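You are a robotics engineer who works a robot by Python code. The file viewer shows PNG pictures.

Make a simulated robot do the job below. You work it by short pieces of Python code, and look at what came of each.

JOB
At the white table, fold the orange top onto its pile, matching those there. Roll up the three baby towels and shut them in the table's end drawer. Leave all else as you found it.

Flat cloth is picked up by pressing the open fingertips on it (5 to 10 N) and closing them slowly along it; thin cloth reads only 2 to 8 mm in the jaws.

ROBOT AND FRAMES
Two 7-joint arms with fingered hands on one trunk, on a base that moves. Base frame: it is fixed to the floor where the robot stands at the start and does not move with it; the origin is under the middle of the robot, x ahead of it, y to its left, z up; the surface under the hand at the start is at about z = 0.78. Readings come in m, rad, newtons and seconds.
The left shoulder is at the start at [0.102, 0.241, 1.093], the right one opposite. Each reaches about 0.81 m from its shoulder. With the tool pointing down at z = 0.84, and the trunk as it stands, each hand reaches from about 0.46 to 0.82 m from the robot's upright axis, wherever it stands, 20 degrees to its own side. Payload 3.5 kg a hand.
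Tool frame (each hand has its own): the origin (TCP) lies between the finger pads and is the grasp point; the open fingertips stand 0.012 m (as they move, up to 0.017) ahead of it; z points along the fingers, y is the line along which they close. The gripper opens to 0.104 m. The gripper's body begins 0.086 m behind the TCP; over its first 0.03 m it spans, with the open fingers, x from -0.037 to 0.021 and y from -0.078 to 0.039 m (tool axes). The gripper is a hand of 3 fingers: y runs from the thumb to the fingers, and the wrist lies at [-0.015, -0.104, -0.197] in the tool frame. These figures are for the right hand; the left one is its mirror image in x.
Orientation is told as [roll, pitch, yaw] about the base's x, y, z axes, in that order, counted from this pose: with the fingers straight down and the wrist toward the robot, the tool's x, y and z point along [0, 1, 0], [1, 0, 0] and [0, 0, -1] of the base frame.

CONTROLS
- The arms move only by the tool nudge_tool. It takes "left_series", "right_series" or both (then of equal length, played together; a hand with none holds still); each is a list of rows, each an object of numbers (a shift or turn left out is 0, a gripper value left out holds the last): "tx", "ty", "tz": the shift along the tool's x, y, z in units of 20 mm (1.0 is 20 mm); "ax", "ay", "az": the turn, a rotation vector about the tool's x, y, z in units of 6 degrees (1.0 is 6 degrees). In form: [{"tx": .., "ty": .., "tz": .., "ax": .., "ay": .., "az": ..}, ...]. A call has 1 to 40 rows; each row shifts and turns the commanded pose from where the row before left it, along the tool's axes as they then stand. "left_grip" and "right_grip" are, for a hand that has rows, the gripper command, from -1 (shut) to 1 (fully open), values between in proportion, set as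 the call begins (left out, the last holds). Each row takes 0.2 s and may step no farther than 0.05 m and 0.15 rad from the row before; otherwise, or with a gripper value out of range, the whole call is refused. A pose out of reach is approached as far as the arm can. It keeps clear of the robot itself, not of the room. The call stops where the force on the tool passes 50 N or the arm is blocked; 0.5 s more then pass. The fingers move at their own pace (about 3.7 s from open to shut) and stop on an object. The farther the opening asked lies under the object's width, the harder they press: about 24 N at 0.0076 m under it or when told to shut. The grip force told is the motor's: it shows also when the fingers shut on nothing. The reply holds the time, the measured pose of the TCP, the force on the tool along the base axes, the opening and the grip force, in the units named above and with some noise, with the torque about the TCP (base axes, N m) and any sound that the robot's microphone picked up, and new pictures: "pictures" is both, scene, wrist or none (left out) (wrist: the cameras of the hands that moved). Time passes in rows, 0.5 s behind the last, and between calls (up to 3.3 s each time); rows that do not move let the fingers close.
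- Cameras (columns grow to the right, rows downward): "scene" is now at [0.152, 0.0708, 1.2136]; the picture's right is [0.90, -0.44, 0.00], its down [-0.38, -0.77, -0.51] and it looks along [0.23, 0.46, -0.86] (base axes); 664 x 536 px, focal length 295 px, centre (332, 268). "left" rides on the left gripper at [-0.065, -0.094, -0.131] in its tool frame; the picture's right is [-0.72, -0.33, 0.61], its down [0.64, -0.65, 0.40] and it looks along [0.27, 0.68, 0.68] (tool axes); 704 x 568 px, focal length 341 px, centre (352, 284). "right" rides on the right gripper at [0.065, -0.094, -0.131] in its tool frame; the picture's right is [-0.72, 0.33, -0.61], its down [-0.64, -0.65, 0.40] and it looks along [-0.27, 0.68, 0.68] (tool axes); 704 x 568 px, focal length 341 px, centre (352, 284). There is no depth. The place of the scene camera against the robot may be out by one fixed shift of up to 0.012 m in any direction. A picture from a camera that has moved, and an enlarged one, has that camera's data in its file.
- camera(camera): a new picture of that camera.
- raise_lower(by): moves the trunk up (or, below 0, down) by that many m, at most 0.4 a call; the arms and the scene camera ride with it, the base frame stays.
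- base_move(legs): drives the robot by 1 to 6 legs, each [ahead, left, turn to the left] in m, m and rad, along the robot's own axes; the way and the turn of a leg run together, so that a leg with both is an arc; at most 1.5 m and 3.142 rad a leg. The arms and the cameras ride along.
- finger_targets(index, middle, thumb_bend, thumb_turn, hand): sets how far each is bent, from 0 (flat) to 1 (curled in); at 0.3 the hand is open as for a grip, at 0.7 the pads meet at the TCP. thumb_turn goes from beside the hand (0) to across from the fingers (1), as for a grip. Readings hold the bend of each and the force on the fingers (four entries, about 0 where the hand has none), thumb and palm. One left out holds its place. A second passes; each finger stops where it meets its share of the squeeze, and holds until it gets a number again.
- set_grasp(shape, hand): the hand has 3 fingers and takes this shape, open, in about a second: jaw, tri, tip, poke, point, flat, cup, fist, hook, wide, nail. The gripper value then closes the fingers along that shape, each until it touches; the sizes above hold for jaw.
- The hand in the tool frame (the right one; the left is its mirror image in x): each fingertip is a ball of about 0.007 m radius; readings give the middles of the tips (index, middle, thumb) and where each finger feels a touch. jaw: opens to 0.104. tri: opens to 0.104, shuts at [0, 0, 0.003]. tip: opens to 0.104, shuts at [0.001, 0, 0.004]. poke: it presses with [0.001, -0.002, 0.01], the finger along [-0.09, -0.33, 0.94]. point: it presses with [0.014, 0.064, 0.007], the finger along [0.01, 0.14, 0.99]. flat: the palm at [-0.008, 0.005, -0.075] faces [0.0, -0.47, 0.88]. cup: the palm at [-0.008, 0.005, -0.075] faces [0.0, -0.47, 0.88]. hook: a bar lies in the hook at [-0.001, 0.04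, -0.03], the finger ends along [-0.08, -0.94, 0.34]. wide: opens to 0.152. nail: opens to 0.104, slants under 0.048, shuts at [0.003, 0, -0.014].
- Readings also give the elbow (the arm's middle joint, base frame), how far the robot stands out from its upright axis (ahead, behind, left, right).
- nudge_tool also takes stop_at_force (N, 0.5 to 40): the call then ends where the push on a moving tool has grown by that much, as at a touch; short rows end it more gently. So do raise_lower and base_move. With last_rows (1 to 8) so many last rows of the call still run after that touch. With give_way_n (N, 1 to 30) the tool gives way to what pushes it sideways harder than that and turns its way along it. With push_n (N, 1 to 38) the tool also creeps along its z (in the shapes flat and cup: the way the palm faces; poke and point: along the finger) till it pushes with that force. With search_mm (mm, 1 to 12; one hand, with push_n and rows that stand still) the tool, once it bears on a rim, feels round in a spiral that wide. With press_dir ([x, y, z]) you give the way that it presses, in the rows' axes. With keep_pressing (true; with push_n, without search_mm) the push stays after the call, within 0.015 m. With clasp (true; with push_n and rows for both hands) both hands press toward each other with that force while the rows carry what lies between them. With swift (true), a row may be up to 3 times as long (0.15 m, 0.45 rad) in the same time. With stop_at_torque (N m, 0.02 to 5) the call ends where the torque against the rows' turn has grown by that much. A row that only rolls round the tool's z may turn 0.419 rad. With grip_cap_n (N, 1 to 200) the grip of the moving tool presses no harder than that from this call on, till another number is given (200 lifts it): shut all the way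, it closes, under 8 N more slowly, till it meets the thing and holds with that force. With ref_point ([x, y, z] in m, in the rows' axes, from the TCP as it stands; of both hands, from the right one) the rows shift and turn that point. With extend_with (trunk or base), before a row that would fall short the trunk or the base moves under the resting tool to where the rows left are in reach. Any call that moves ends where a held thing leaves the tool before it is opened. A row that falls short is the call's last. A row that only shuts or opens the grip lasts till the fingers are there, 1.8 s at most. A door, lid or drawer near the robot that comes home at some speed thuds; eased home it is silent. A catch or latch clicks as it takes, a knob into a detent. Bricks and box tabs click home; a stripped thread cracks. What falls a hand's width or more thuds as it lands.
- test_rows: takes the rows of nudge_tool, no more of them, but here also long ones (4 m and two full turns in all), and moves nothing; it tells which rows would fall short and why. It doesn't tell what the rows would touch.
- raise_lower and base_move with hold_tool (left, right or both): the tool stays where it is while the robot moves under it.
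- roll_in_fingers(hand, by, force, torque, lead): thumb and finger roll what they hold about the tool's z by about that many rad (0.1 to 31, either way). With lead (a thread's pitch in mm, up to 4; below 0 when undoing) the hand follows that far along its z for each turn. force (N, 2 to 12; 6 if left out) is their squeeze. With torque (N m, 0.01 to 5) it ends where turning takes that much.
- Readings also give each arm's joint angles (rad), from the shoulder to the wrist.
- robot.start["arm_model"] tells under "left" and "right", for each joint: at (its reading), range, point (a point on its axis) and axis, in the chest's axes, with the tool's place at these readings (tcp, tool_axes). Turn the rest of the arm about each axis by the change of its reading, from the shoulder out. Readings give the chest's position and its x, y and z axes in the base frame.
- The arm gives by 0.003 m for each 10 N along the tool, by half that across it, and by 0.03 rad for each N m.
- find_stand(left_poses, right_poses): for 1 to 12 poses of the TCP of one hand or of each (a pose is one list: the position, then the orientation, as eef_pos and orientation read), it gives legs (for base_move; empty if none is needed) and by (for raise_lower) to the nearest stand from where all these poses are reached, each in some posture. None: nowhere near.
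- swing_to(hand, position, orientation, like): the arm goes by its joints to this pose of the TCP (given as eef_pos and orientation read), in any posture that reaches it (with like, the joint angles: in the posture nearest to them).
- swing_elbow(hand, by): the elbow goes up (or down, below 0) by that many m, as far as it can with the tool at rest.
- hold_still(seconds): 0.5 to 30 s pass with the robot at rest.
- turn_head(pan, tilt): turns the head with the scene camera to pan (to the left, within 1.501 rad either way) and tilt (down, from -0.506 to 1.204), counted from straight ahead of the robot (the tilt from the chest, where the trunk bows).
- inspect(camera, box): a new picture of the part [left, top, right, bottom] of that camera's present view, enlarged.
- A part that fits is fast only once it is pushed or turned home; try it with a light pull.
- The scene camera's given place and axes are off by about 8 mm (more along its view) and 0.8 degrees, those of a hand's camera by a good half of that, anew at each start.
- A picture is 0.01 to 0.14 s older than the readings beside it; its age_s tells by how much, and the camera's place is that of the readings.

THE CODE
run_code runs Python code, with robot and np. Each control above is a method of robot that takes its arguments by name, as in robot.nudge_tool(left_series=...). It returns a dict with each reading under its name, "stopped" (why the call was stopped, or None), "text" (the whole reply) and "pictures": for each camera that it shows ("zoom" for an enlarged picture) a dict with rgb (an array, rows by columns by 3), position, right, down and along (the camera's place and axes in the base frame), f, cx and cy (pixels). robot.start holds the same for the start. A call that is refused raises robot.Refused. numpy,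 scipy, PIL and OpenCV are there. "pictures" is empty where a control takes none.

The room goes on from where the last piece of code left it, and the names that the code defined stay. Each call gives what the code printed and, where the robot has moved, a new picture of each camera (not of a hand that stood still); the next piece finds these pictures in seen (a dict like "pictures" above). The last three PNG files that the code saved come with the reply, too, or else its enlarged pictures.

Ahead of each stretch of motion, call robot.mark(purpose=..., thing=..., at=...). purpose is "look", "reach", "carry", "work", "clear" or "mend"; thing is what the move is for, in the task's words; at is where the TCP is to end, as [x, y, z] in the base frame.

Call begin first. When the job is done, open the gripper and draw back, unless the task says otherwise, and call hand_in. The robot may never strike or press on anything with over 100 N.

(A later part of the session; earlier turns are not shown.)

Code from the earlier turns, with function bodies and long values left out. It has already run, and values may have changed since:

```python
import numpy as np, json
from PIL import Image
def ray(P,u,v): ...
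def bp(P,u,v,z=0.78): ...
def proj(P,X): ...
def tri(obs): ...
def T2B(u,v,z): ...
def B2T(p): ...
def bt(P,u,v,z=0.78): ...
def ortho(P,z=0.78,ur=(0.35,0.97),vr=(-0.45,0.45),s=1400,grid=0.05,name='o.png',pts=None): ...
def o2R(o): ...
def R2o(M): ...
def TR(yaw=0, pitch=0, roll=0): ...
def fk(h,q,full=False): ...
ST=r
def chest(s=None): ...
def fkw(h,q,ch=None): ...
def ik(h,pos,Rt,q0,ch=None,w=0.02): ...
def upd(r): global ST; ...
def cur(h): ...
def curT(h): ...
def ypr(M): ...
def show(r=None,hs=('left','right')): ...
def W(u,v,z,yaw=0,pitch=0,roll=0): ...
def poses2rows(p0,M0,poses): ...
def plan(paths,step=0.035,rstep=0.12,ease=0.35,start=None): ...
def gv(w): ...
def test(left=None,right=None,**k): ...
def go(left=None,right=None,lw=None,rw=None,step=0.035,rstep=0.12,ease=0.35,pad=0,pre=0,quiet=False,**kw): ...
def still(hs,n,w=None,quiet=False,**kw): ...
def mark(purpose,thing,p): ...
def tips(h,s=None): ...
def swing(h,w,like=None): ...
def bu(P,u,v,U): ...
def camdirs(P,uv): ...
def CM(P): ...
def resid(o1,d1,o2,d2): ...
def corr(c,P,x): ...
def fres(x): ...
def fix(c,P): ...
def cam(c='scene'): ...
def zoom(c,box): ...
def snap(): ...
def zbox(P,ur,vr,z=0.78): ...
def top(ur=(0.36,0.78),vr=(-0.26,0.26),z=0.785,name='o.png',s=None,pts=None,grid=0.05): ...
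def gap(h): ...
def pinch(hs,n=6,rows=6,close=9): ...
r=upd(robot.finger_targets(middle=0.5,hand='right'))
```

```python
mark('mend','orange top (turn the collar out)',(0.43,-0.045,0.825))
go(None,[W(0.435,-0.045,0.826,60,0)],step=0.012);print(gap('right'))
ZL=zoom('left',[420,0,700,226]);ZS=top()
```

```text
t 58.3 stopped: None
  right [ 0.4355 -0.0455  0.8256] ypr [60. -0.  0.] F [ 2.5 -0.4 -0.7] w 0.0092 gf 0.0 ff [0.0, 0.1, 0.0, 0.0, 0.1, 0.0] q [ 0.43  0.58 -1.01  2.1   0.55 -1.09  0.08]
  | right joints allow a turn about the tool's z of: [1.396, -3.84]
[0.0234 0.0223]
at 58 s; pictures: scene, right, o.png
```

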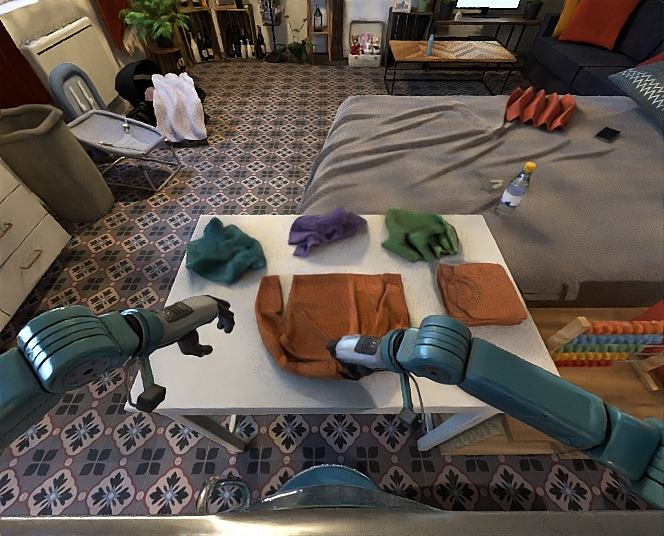

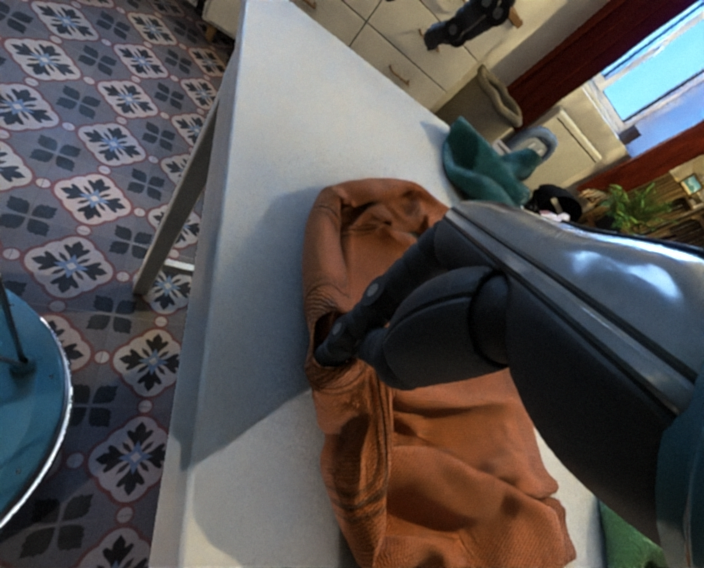

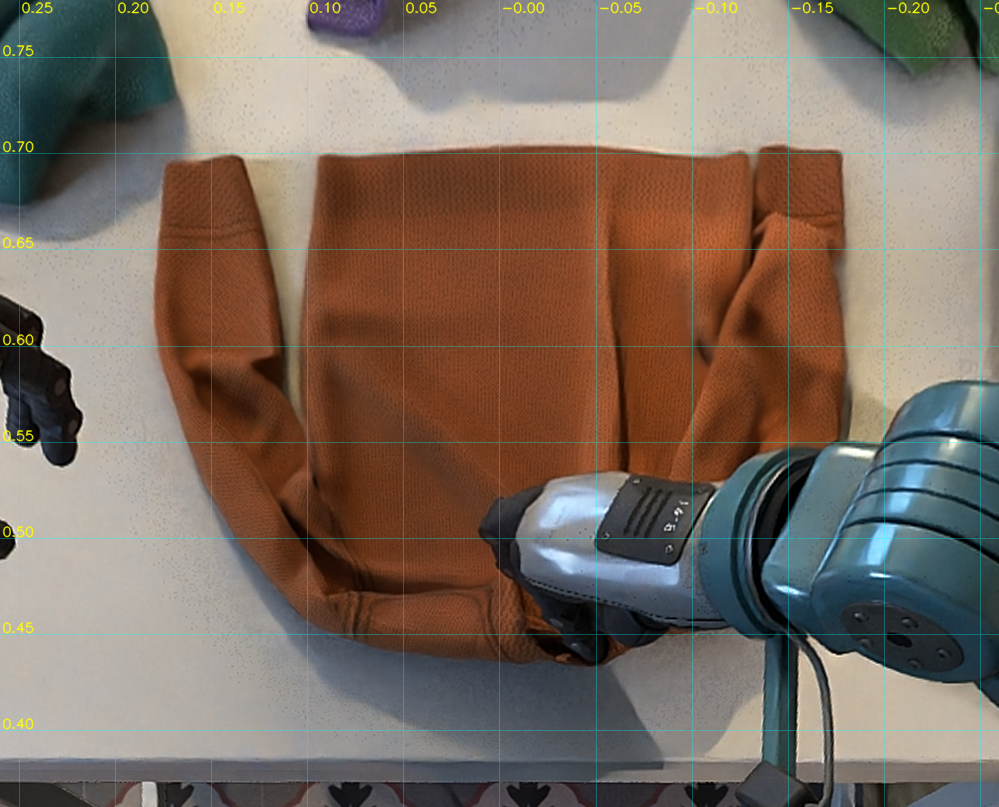

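```python
ZL=zoom('left',[450,30,700,232]);ZS=zoom('scene',[275,310,400,411])
```

```text
at 58 s; pictures: 072_zoom.png, 073_zoom.png
```

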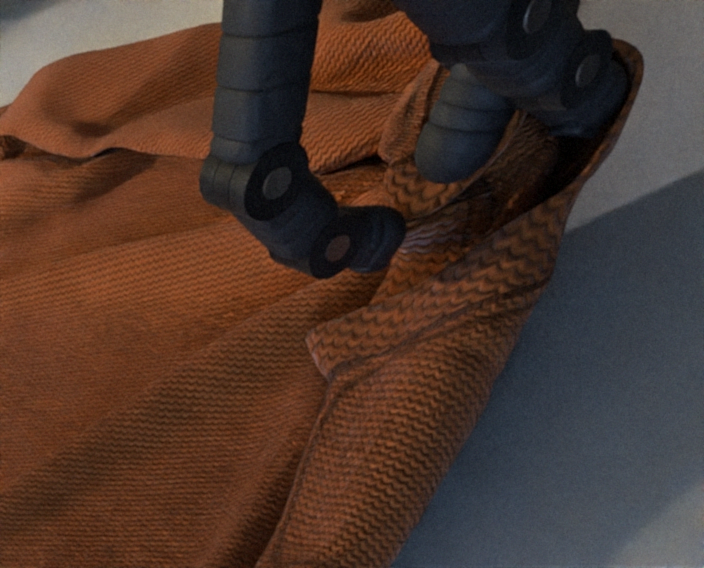

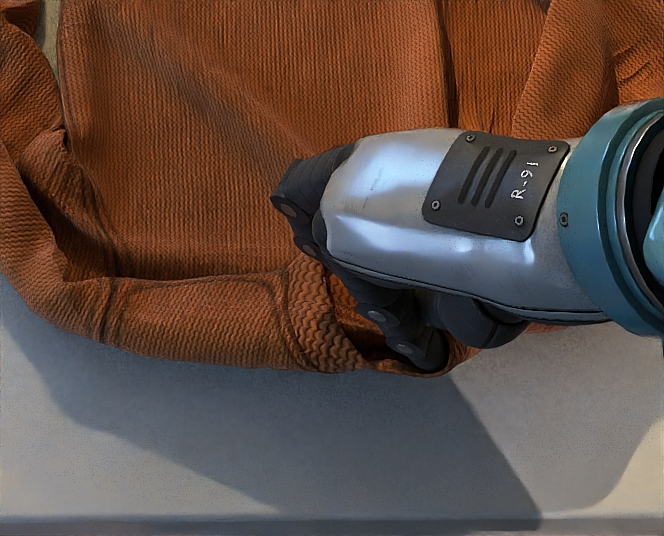

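```python
mark('mend','orange top (turn the collar out)',(0.38,-0.05,0.81))
Rr=[W(0.425,-0.046,0.855,60,0),W(0.40,-0.048,0.845,60,0),W(0.378,-0.05,0.815,60,0)]
test(None,Rr)
go(None,Rr,step=0.012);print(gap('right'))
ZS=top(ur=(0.33,0.75))
```

```text
4 rows: every row is in reach
right fingertips at the last pose, as now bent (base frame): [[0.359, 0.104, 0.815], [0.379, 0.143, 0.811], [0.371, 0.124, 0.82]]
t 59.2 stopped: stopped in row 4 (right hand): the held thing left the tool; the commanded pose is now the measured one
  right [ 0.4248 -0.0462  0.854 ] ypr [60. -0.  0.] F [ 1.9 -0.1 -0.7] w 0.0095 gf 0.1 ff [0.0, 0.1, 0.0, 0.0, 0.1, 0.0] q [ 0.44  0.6  -0.99  2.2   0.55 -1.18  0.13]
  | right joints allow a turn about the tool's z of: [1.047, -3.84] | stopped in row 4 (right hand): the held thing left the tool; the commanded pose is now the measured one
[0.0234 0.0223]
at 60 s; pictures: scene, right, o.png
```

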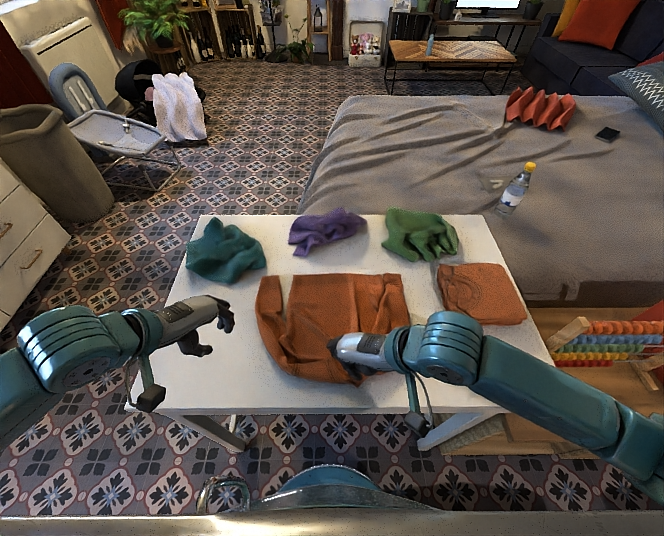

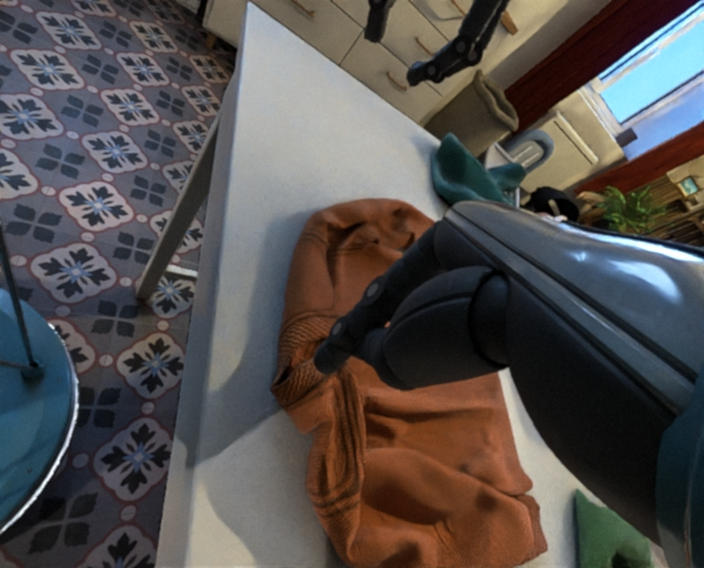

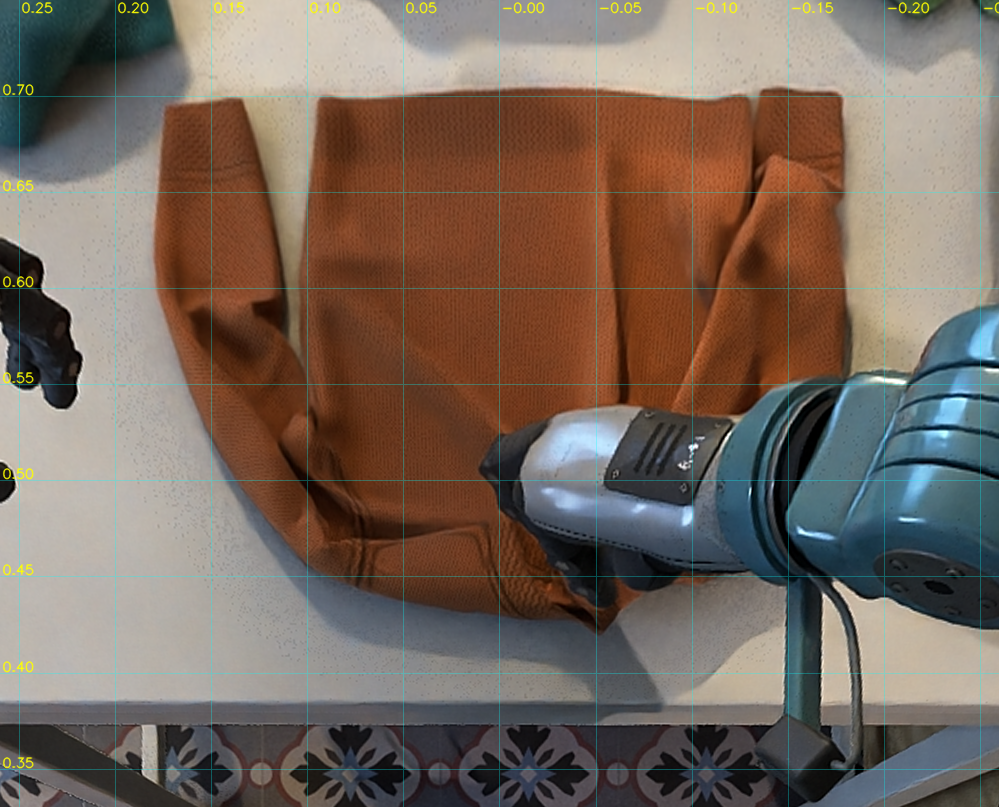

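```python
mark('clear','orange top',(0.46,-0.19,0.89))
go(None,[W(0.43,-0.08,0.88,55,0),W(0.46,-0.19,0.89,35,0)],rw=0.03,step=0.03)
ZS=top(ur=(0.37,0.73),vr=(-0.2,0.2))
ZL=zoom('left',[420,0,700,226]);ZR=zoom('right',[0,30,330,296])
Image.fromarray(ZL['rgb']).save('zl.png');Image.fromarray(ZR['rgb']).save('zr.png')
```

```text
t 61.1 stopped: None
  right [ 0.4603 -0.1902  0.89  ] ypr [35.1  0.2  0. ] F [ 1.3 -0.   0.2] w 0.0316 gf 0.1 ff [0.0, 0.0, 0.0, 0.1, 0.1, 0.0] q [ 0.26  0.99 -0.66  2.36  0.61 -1.09  0.42]
  | right joints allow a turn about the tool's z of: [1.571, -4.014]
at 61 s; pictures: scene, right, o.png, zl.png, zr.png
```

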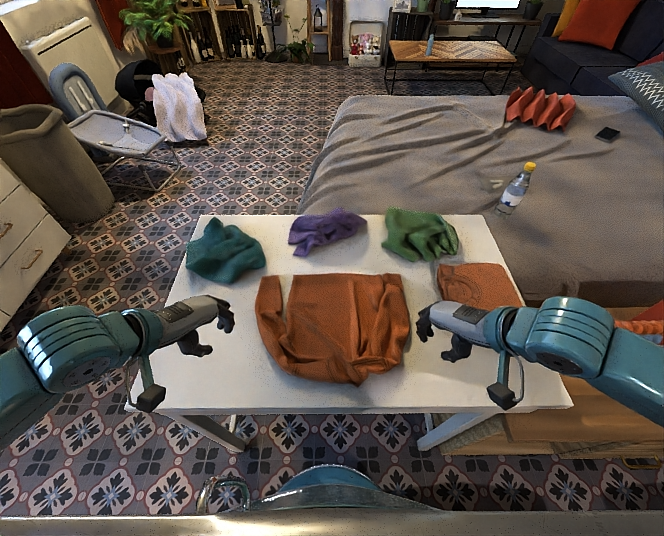

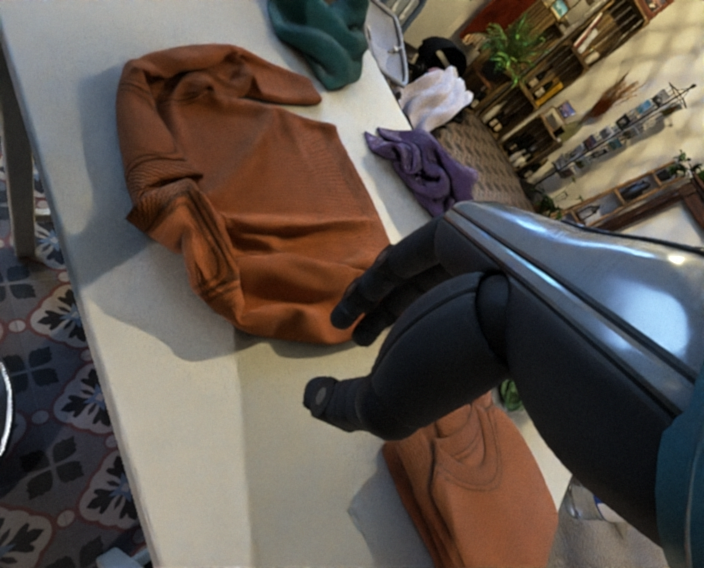

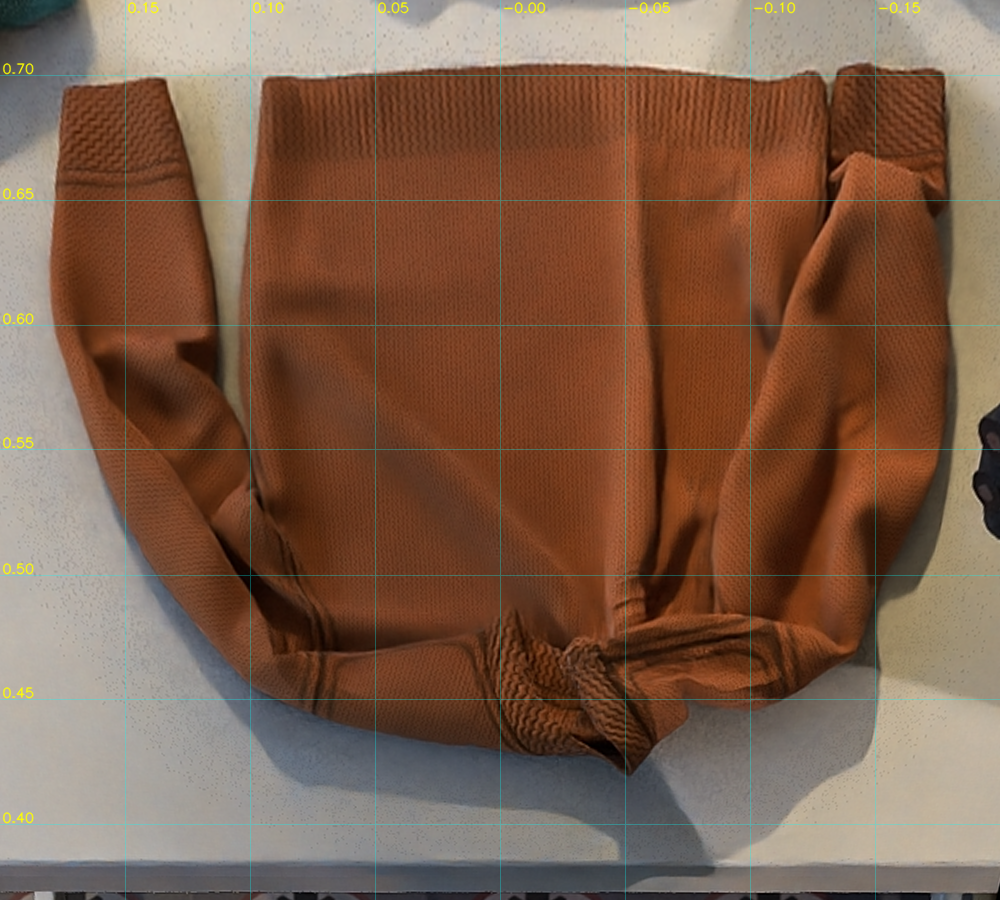

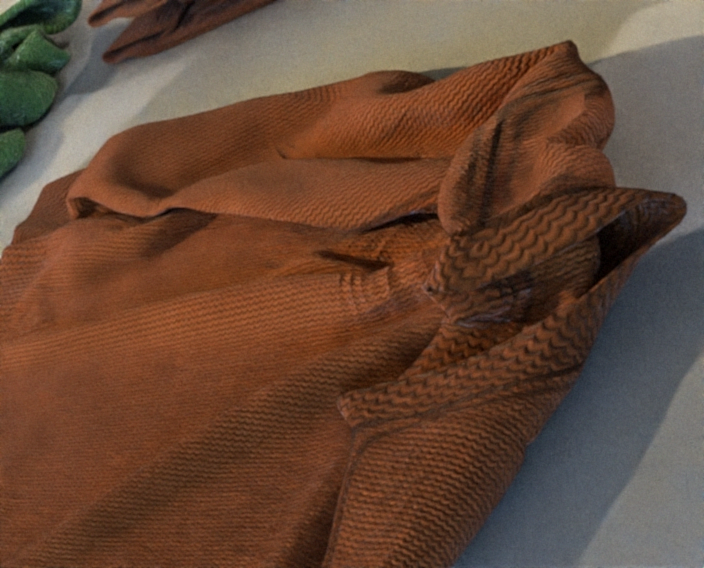

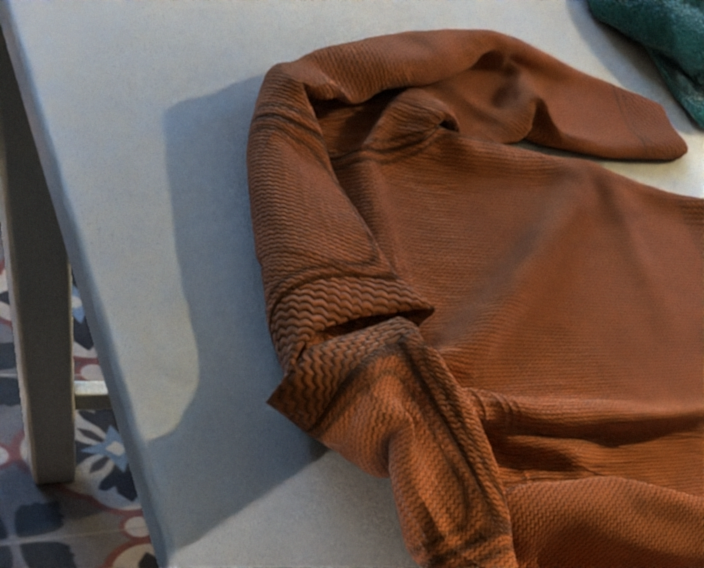

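```python
def WP(h,u,v,z,yaw,pitch,roll,loc):
    M=TR(yaw,pitch,roll);l=np.array(loc,float)
    if h=='left':l=l*[-1,1,1]
    return (T2B(u,v,z)-M@l,M)
FT=[-0.0025,0.0585,0.0035]   # middle between the two open fingertips
zc=0.7855+0.007
L=[WP('left',0.53,0.08,0.86,-22,-18,0,FT),WP('left',0.508,0.04,0.825,-22,-20,0,FT),WP('left',0.505,0.04,zc,-22,-20,0,FT)]
Rr=[WP('right',0.53,-0.11,0.86,22,-18,0,FT),WP('right',0.513,-0.075,0.825,22,-20,0,FT),WP('right',0.51,-0.075,zc,22,-20,0,FT)]
L2=[WP('left',0.445,0.055,zc,-22,-20,0,FT),WP('left',0.385,0.07,zc,-22,-20,0,FT)]
R2=[WP('right',0.45,-0.087,zc,22,-20,0,FT),WP('right',0.385,-0.10,zc,22,-20,0,FT)]
test(L+L2,Rr+R2)
```

```text
11 rows: every row is in reach
left fingertips at the last pose, as now bent (base frame): [[0.288, 0.214, 0.804], [0.286, 0.231, 0.805], [0.245, 0.218, 0.821]]
right fingertips at the last pose, as now bent (base frame): [[0.361, 0.049, 0.805], [0.374, 0.038, 0.805], [0.337, 0.016, 0.822]]
at 61 s; pictures: scene
```

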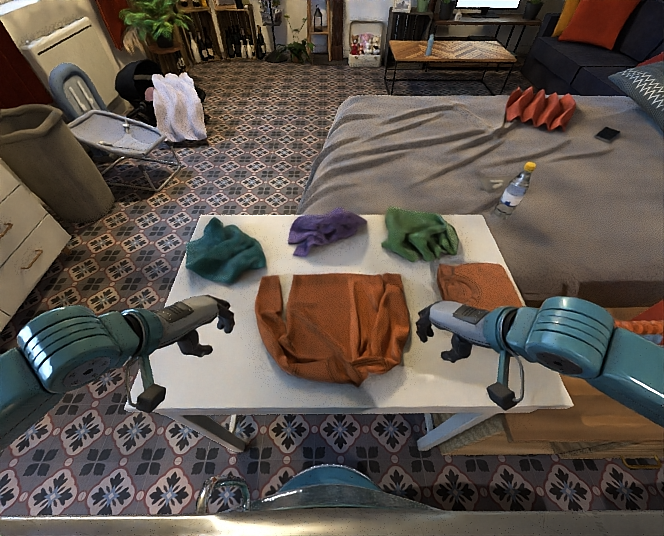

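```python
FT=[-0.0025,0.047,0.0045]
L=[WP('left',0.53,0.08,0.86,-22,-18,0,FT),WP('left',0.508,0.04,0.825,-22,-22,0,FT),WP('left',0.503,0.04,zc,-22,-22,0,FT),WP('left',0.44,0.056,zc,-22,-22,0,FT)]
Rr=[WP('right',0.53,-0.11,0.86,22,-18,0,FT),WP('right',0.513,-0.075,0.825,22,-22,0,FT),WP('right',0.508,-0.075,zc,22,-22,0,FT),WP('right',0.445,-0.088,zc,22,-22,0,FT)]
mark('mend','orange top (brush the shoulders flat)',B2T(L[-1][0]))
go(L[:3],Rr[:3],lw=0.08,rw=0.08,step=0.018)
print([B2T(t).round(4) for t in tips('left')],[B2T(t).round(4) for t in tips('right')])
go(L[3:],Rr[3:],step=0.01)
```

```text
t 64.1 stopped: None
  left [0.4632 0.0542 0.8139] ypr [-21.9 -22.    0.1] F [-0.7  0.1  0.6] w 0.0796 gf 0.2 ff [0.1, 0.0, 0.1, 0.1, 0.0, 0.0] q [ 0.44  0.25 -0.86  1.87  0.3  -1.67  0.54]
  right [ 0.4678 -0.0881  0.8139] ypr [ 21.8 -22.1  -0.2] F [0.8 0.2 0.5] w 0.0782 gf 0.1 ff [0.0, 0.0, 0.0, 0.0, 0.1, 0.1] q [ 0.54  0.4  -0.95  1.91  0.45 -1.6   0.63]
  | left joints allow a turn about the tool's z of: [2.443, -0.698] | right joints allow a turn about the tool's z of: [0.698, -2.618]
[array([0.4999, 0.0322, 0.7924]), array([0.5068, 0.0492, 0.7927]), array([0.4201, 0.0714, 0.8294])] [array([ 0.505 , -0.0675,  0.7922]), array([ 0.5108, -0.0829,  0.7935]), array([ 0.4257, -0.1047,  0.8292])]
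t 66.2 stopped: None
  left [0.4001 0.0684 0.8148] ypr [-21.9 -21.9   0.1] F [-0.7  0.2  0.8] w 0.0796 gf 0.1 ff [0.1, 0.1, 0.0, 0.0, 0.1, 0.1] q [ 0.3   0.34 -0.9   2.1   0.23 -1.72  0.61]
  right [ 0.4055 -0.1014  0.8143] ypr [ 21.8 -22.   -0.1] F [ 0.8  0.2 -0.1] w 0.0782 gf 0.0 ff [0.0, 0.0, 0.0, 0.1, 0.0, 0.1] q [ 0.4   0.5  -0.98  2.13  0.37 -1.64  0.71]
  | left joints allow a turn about the tool's z of: [3.84, -0.524] | right joints allow a turn about the tool's z of: [0.524, -3.84]
at 67 s; pictures: scene, right, left
```

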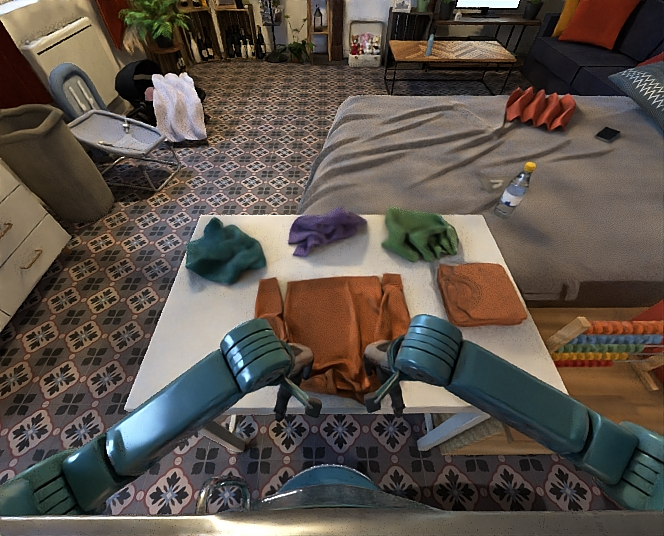

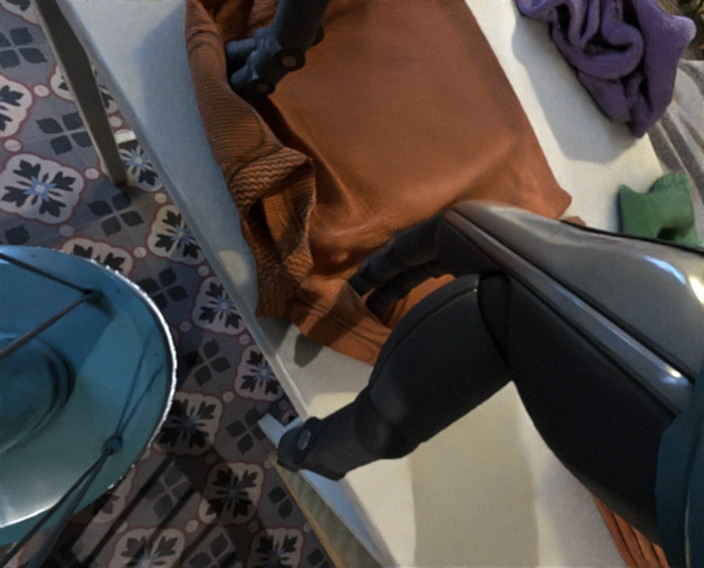

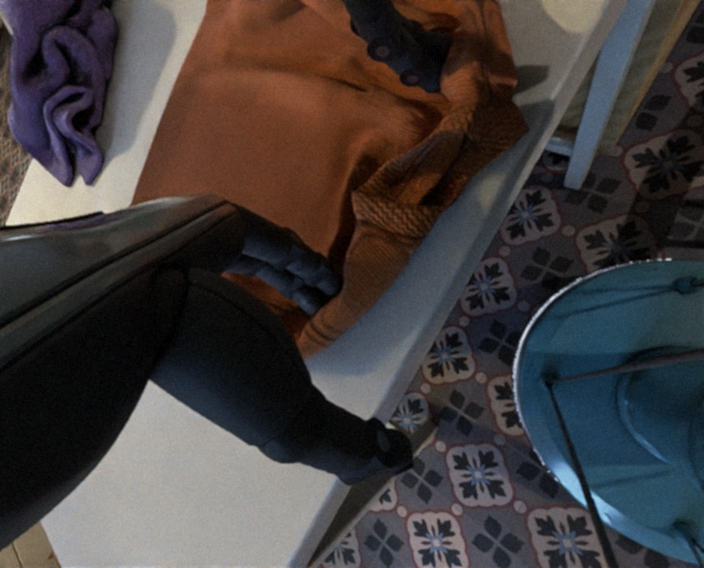

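```python
L=[WP('left',0.40,0.064,zc,-22,-22,0,FT),WP('left',0.362,0.07,zc,-22,-22,0,FT)]
Rr=[WP('right',0.402,-0.094,zc,22,-22,0,FT),WP('right',0.362,-0.10,zc,22,-22,0,FT)]
test(L,Rr)
mark('mend','orange top (brush the shoulders flat)',B2T(L[-1][0]))
go(L,Rr,step=0.01)
```

```text
3 rows: left hand would fall short: row 3 (row 3: the arm would meet the robot's body; short by 0.009 m and 0.0 rad; the last pose is in reach with the trunk moved by 0.05 m; with extend_with the robot looks for a place from which the rows are in reach)
left fingertips at the last pose, as now bent (base frame): [[0.301, 0.206, 0.793], [0.3, 0.223, 0.793], [0.213, 0.208, 0.83]]
right fingertips at the last pose, as now bent (base frame): [[0.365, 0.065, 0.793], [0.377, 0.053, 0.793], [0.309, -0.003, 0.83]]
t 69.0 stopped: None
  left [0.3304 0.0824 0.8147] ypr [-22.  -22.3  -0.1] F [-0.3  0.3  0.4] w 0.0796 gf 0.0 ff [0.1, 0.1, 0.1, 0.0, 0.1, 0.1] q [ 0.14  0.43 -0.96  2.29  0.12 -1.74  0.68]
  right [ 0.3225 -0.1138  0.8141] ypr [ 22.2 -22.    0.2] F [ 1.1  0.2 -0.1] w 0.0782 gf 0.0 ff [0.0, 0.0, 0.0, 0.0, 0.0, 0.0] q [ 0.23  0.61 -1.08  2.35  0.22 -1.66  0.83]
  | left hand out of reach, approached as far as the arm can: row 10 (row 10: the arm would meet the robot's body; short by 0.006 m and 0.0 rad) | left joints allow a turn about the tool's z of: [4.189, -0.175] | right joints allow a turn about the tool's z of: [0.349, -4.363]
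at 69 s; pictures: scene, right, left
```

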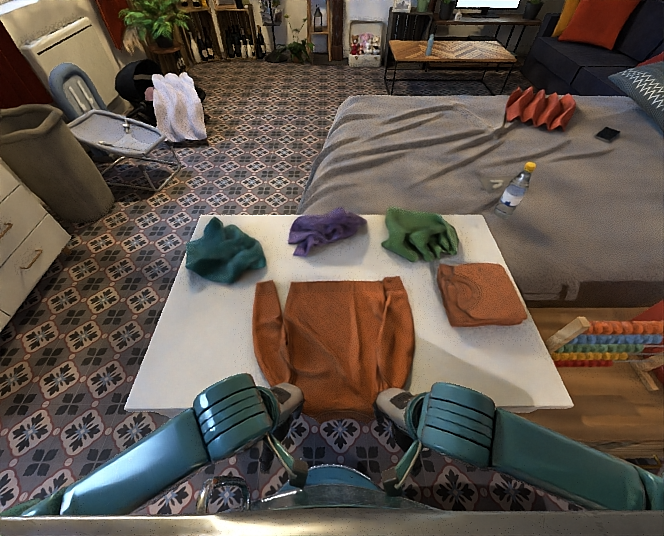

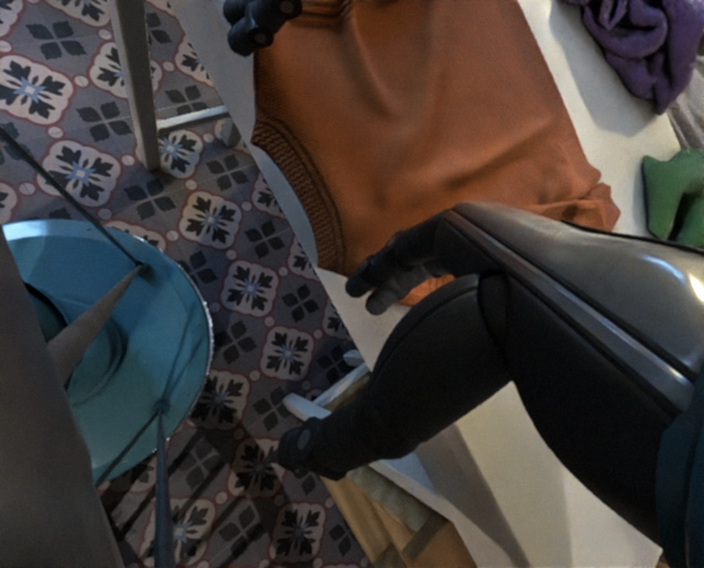

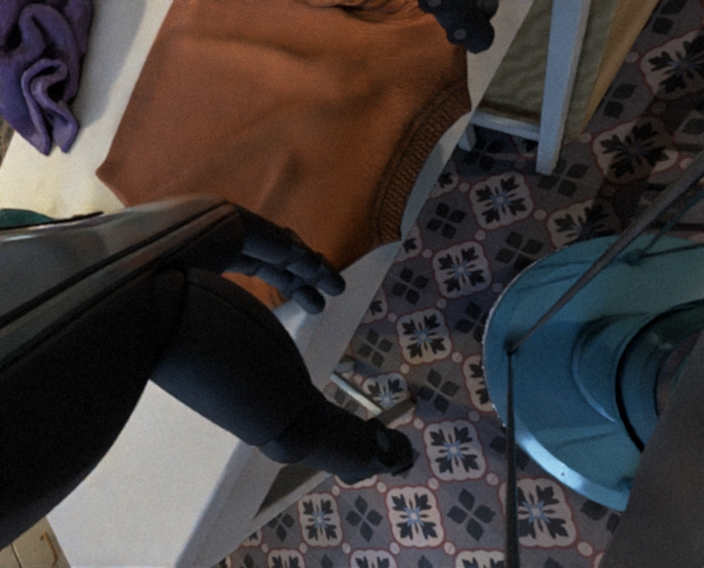

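```python
mark('reach','orange top (hem corners)',(0.52,0.24,0.89))
L=[W(0.345,0.12,0.87,-24,-15),W(0.43,0.21,0.89,-28,-5),W(0.52,0.25,0.89,-30,0)]
Rr=[W(0.34,-0.15,0.87,24,-15),W(0.43,-0.23,0.89,28,-5),W(0.52,-0.27,0.90,30,0)]
go(L,Rr,lw=0.035,rw=0.035,step=0.03)
ZS=top(ur=(0.35,0.73),vr=(-0.21,0.21))
```

```text
t 69.8 stopped: None
  left [0.3306 0.0824 0.8147] ypr [-22.  -22.3  -0.1] F [-0.3  0.7  0.4] w 0.0568 gf 0.1 ff [0.0, 0.0, 0.1, 0.1, 0.0, 0.1] q [ 0.14  0.43 -0.96  2.29  0.12 -1.74  0.68]
  right [ 0.3224 -0.1148  0.8155] ypr [ 22.2 -22.    0.2] F [ 0.6  0.7 -0.2] w 0.0558 gf 0.5 ff [0.0, 0.0, 0.0, 0.0, 0.1, 0.0] q [ 0.23  0.62 -1.07  2.36  0.22 -1.66  0.83]
  | left hand out of reach, approached as far as the arm can: row 1 (row 1: the arm would meet the robot's body; short by 0.022 m and 0.035 rad) | right hand out of reach, approached as far as the arm can: row 1 (row 1: the arm would meet the robot's body; short by 0.021 m and 0.035 rad) | left joints allow a turn about the tool's z of: [4.189, -0.175] | right joints allow a turn about the tool's z of: [0.349, -4.363]
at 70 s; pictures: scene, right, left, o.png
```

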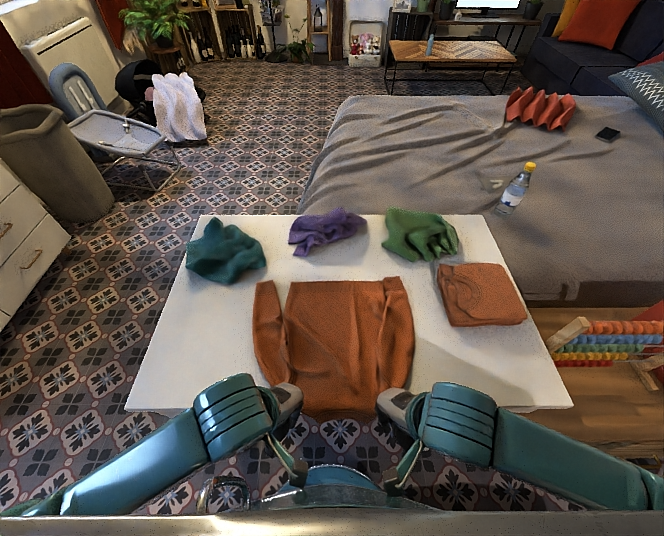

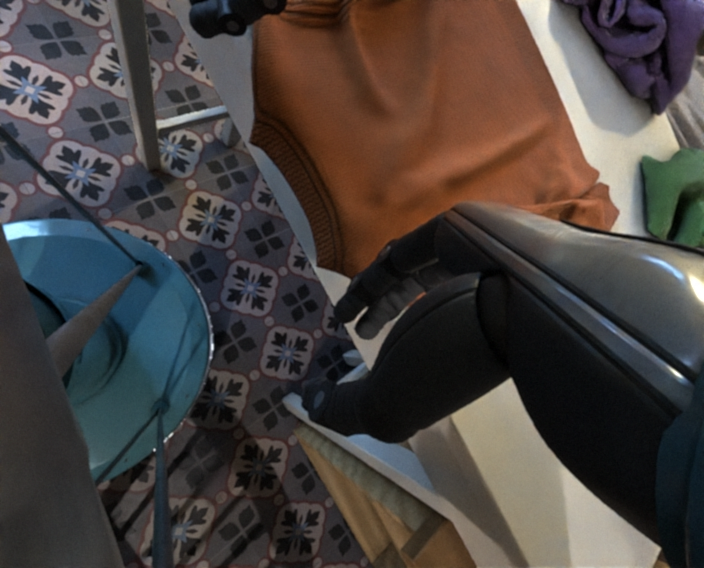

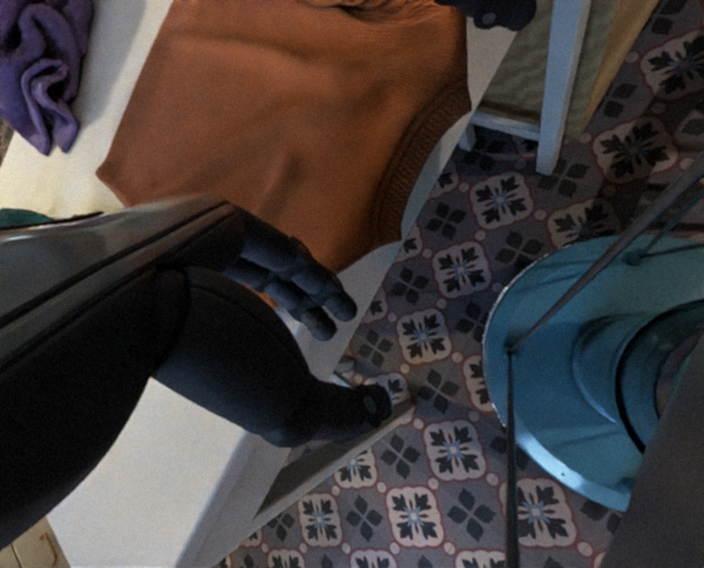

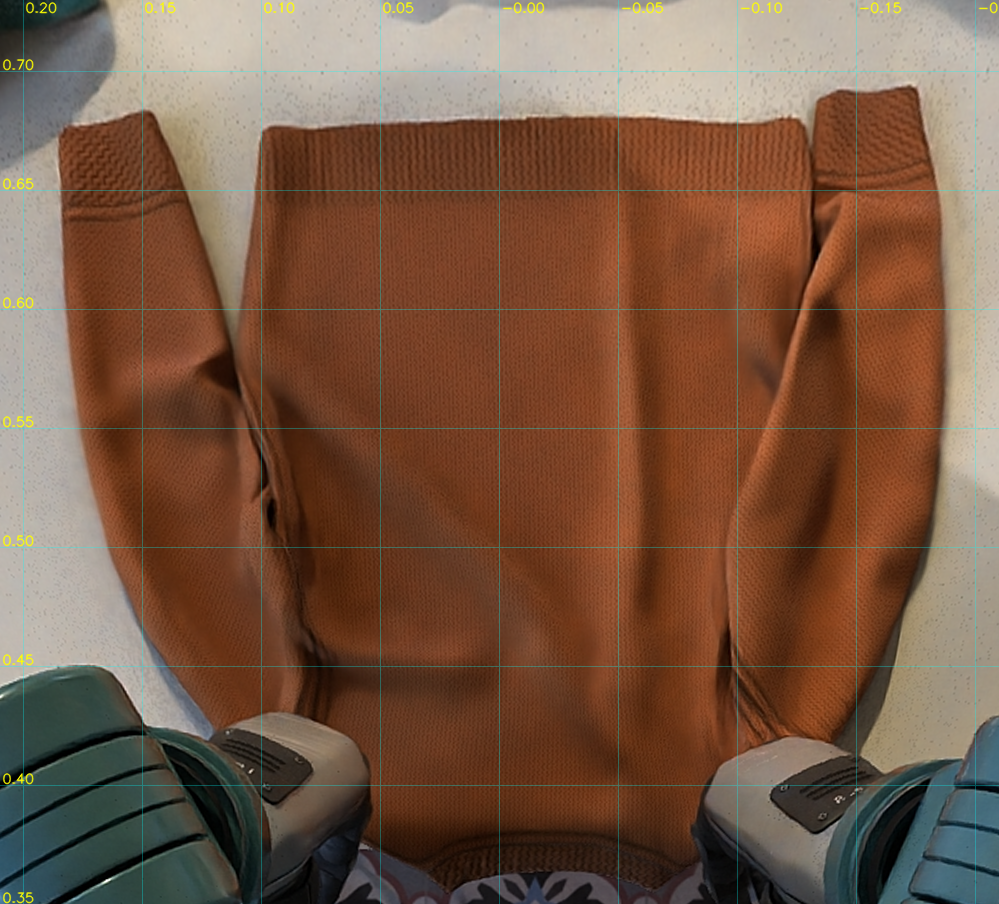

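```python
def test(left=None,right=None,**k):
    paths={h:p for h,p in (('left',left),('right',right)) if p}
    out=plan(paths,**k);n=len(list(out.values())[0][0]);sub=int(np.ceil(n/40))
    a={}
    for h in out:
        ps=out[h][1];ps=ps[::-1][::sub][::-1];a[h+'_series']=poses2rows(*cur(h),ps)
    t=robot.test_rows(**a)['text'];t=' '.join(l for l in t.split('\n') if 'fingertips at' not in l)
    ok='every row is in reach' in t
    if not ok or k.get('verbose',True): print(n,'rows:',t)
    return ok
def show(r=None,hs=('left','right')):
    r=r or ST
    print('t',r['time_s'],'stopped:',r['stopped'])
    for h in hs:
        print(' ',h,B2T(r[h+'_eef_pos']).round(4),'ypr',ypr(o2R(r[h+'_orientation'])).round(1),'F',B2T(r[h+'_contact_force']).round(1),'w',r[h+'_gripper_width'],'gf',r[h+'_gripper_force'],'gap',gap(h),'q',np.round(r[h+'_joint angles'],2))
    ex=[l for l in r['text'].split('\n') if not l.startswith(('left_','right_','time_s','trunk travel','robot x','stands out','chest ','head pan')) and 'joints allow' not in l]
    if ex: print('  |',' | '.join(ex))
class Halt(Exception): pass
def go(left=None,right=None,lw=None,rw=None,step=0.035,rstep=0.12,ease=0.35,pad=0,pre=0,quiet=False,check=True,halt=True,**kw):
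    paths={h:p for h,p in (('left',left),('right',right)) if p}
    out=plan(paths,step,rstep,ease)
    if check:
        n=len(list(out.values())[0][0]);sub=int(np.ceil(n/40))
        t=robot.test_rows(**{h+'_series':poses2rows(*cur(h),out[h][1][::-1][::sub][::-1]) for h in out})['text']
        if 'every row is in reach' not in t: raise Halt('NOT MOVED (%d rows): '%n+' '.join(l for l in t.split('\n') if 'fingertips at' not in l))
    rows={h:[{'tx':0.0}]*pre+out[h][0]+[{'tx':0.0}]*pad for h in out};n=len(list(rows.values())[0])
    nch=int(np.ceil(n/40));sz=int(np.ceil(n/nch));bad=False
    for i in range(0,n,sz):
        a={h+'_series':rows[h][i:i+sz] for h in rows}
        if lw is not None and 'left' in rows:a['left_grip']=gv(lw)
        if rw is not None and 'right' in rows:a['right_grip']=gv(rw)
        r=upd(robot.nudge_tool(**a,**kw))
        bad=bool(r['stopped']) or 'out of reach' in r['text']
        if bad:break
    if not quiet or bad: show(r,tuple(paths))
    if bad and halt and 'stop_at_force' not in kw: raise Halt('stopped')
    return r
L=[W(0.336,0.125,0.825,-26,-22),W(0.38,0.19,0.87,-28,-12),W(0.52,0.25,0.89,-30,0)]
Rr=[W(0.33,-0.155,0.825,26,-22),W(0.38,-0.21,0.87,28,-12),W(0.52,-0.27,0.90,30,0)]
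go(L,Rr,lw=0.035,rw=0.035,step=0.03)
ZS=top(ur=(0.35,0.73),vr=(-0.21,0.21))
```

```text
t 72.9 stopped: None
  left [0.52   0.2503 0.8893] ypr [-30.1   0.1  -0.3] F [-1.8  0.2  0.8] w 0.035 gf 0.1 gap [0.05   0.0514] q [ 0.26  1.   -0.49  2.14  0.81 -1.02  0.25]
  right [ 0.5214 -0.2691  0.9003] ypr [30.3 -0.   0.4] F [ 0.9 -0.1 -0.5] w 0.035 gf 0.0 gap [0.0496 0.0495] q [ 0.42  1.17 -0.67  2.14  0.9  -0.9   0.32]
at 73 s; pictures: scene, right, left, o.png
```

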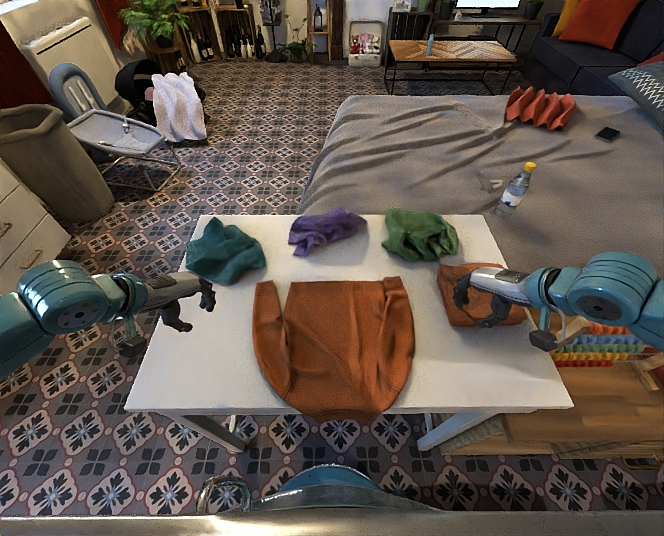

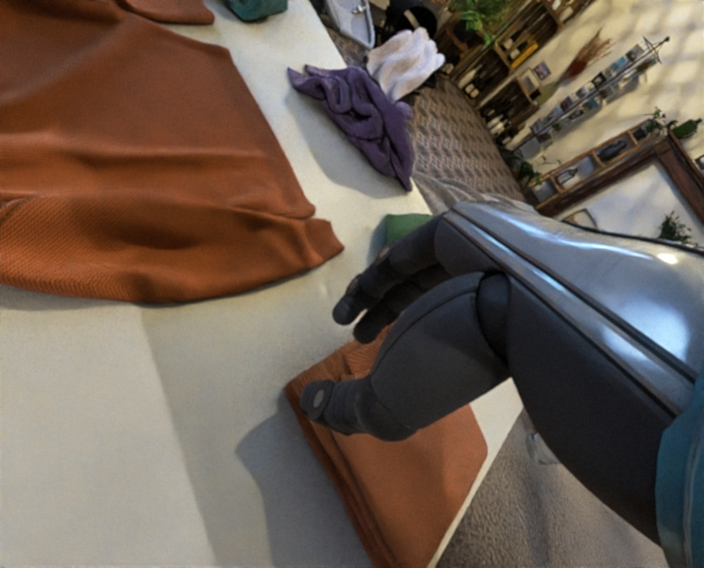

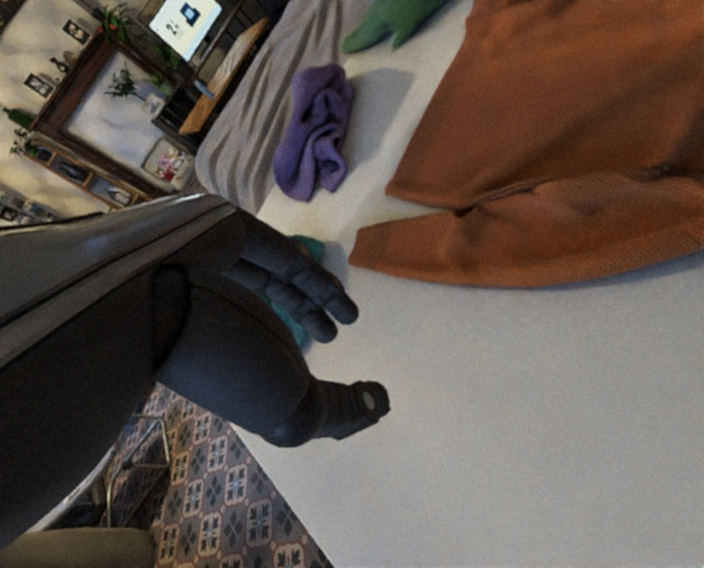

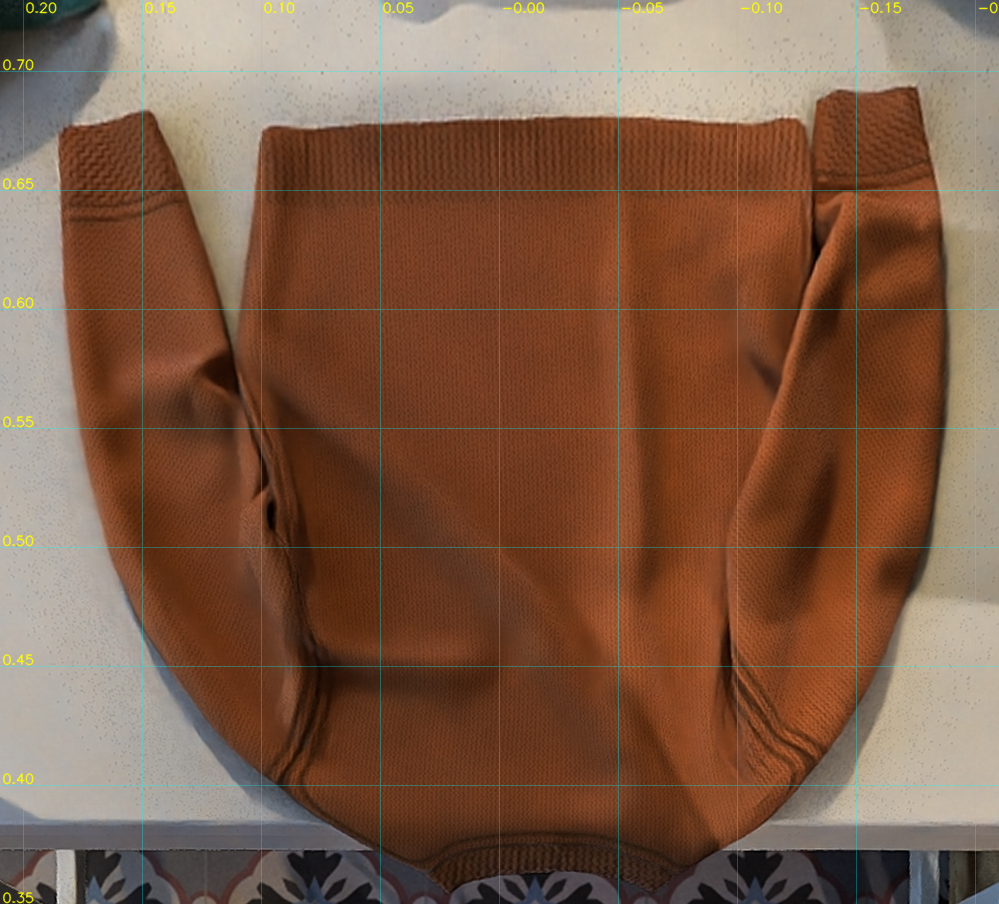

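```python
ZP=0.803
La=[W(0.62,0.19,0.86,-15,0),W(0.661,0.171,0.83,-10,0),W(0.661,0.171,ZP,-10,0)]
Ra=[W(0.47,-0.02,0.88,55,0),W(0.448,0.128,0.84,80,0),W(0.448,0.128,ZP,80,0)]
Lb=[W(0.661,0.155,0.84,-12,0),W(0.662,0.075,0.875,-18,0),W(0.664,-0.01,0.845,-22,0,5),W(0.665,-0.04,0.808,-25,0,10)]
Rb=[W(0.448,0.115,0.83,80,0),W(0.448,0.06,0.858,80,10),W(0.448,0.01,0.835,80,22),W(0.448,-0.005,0.808,80,30)]
if test(La+Lb,Ra+Rb):
    mark('reach','orange top (left sleeve: cuff and upper arm)',(0.661,0.171,ZP))
    go(La,Ra,lw=0.03,rw=0.03)
```

```text
23 rows: every row is in reach
t 76.4 stopped: None
  left [0.6608 0.1708 0.8032] ypr [-10.    0.3   0.1] F [-0.2 -0.5  0.5] w 0.0306 gf 0.0 gap [0.0454 0.0465] q [ 0.59  0.4  -0.68  1.46  0.32 -1.04  0.46]
  right [0.4482 0.1275 0.8008] ypr [80. -0.  0.] F [ 2.7 -0.1 -0.5] w 0.0292 gf 0.0 gap [0.0442 0.0449] q [ 0.71  0.08 -1.28  1.52  0.71 -1.   -0.17]
at 76 s; pictures: scene, right, left
```

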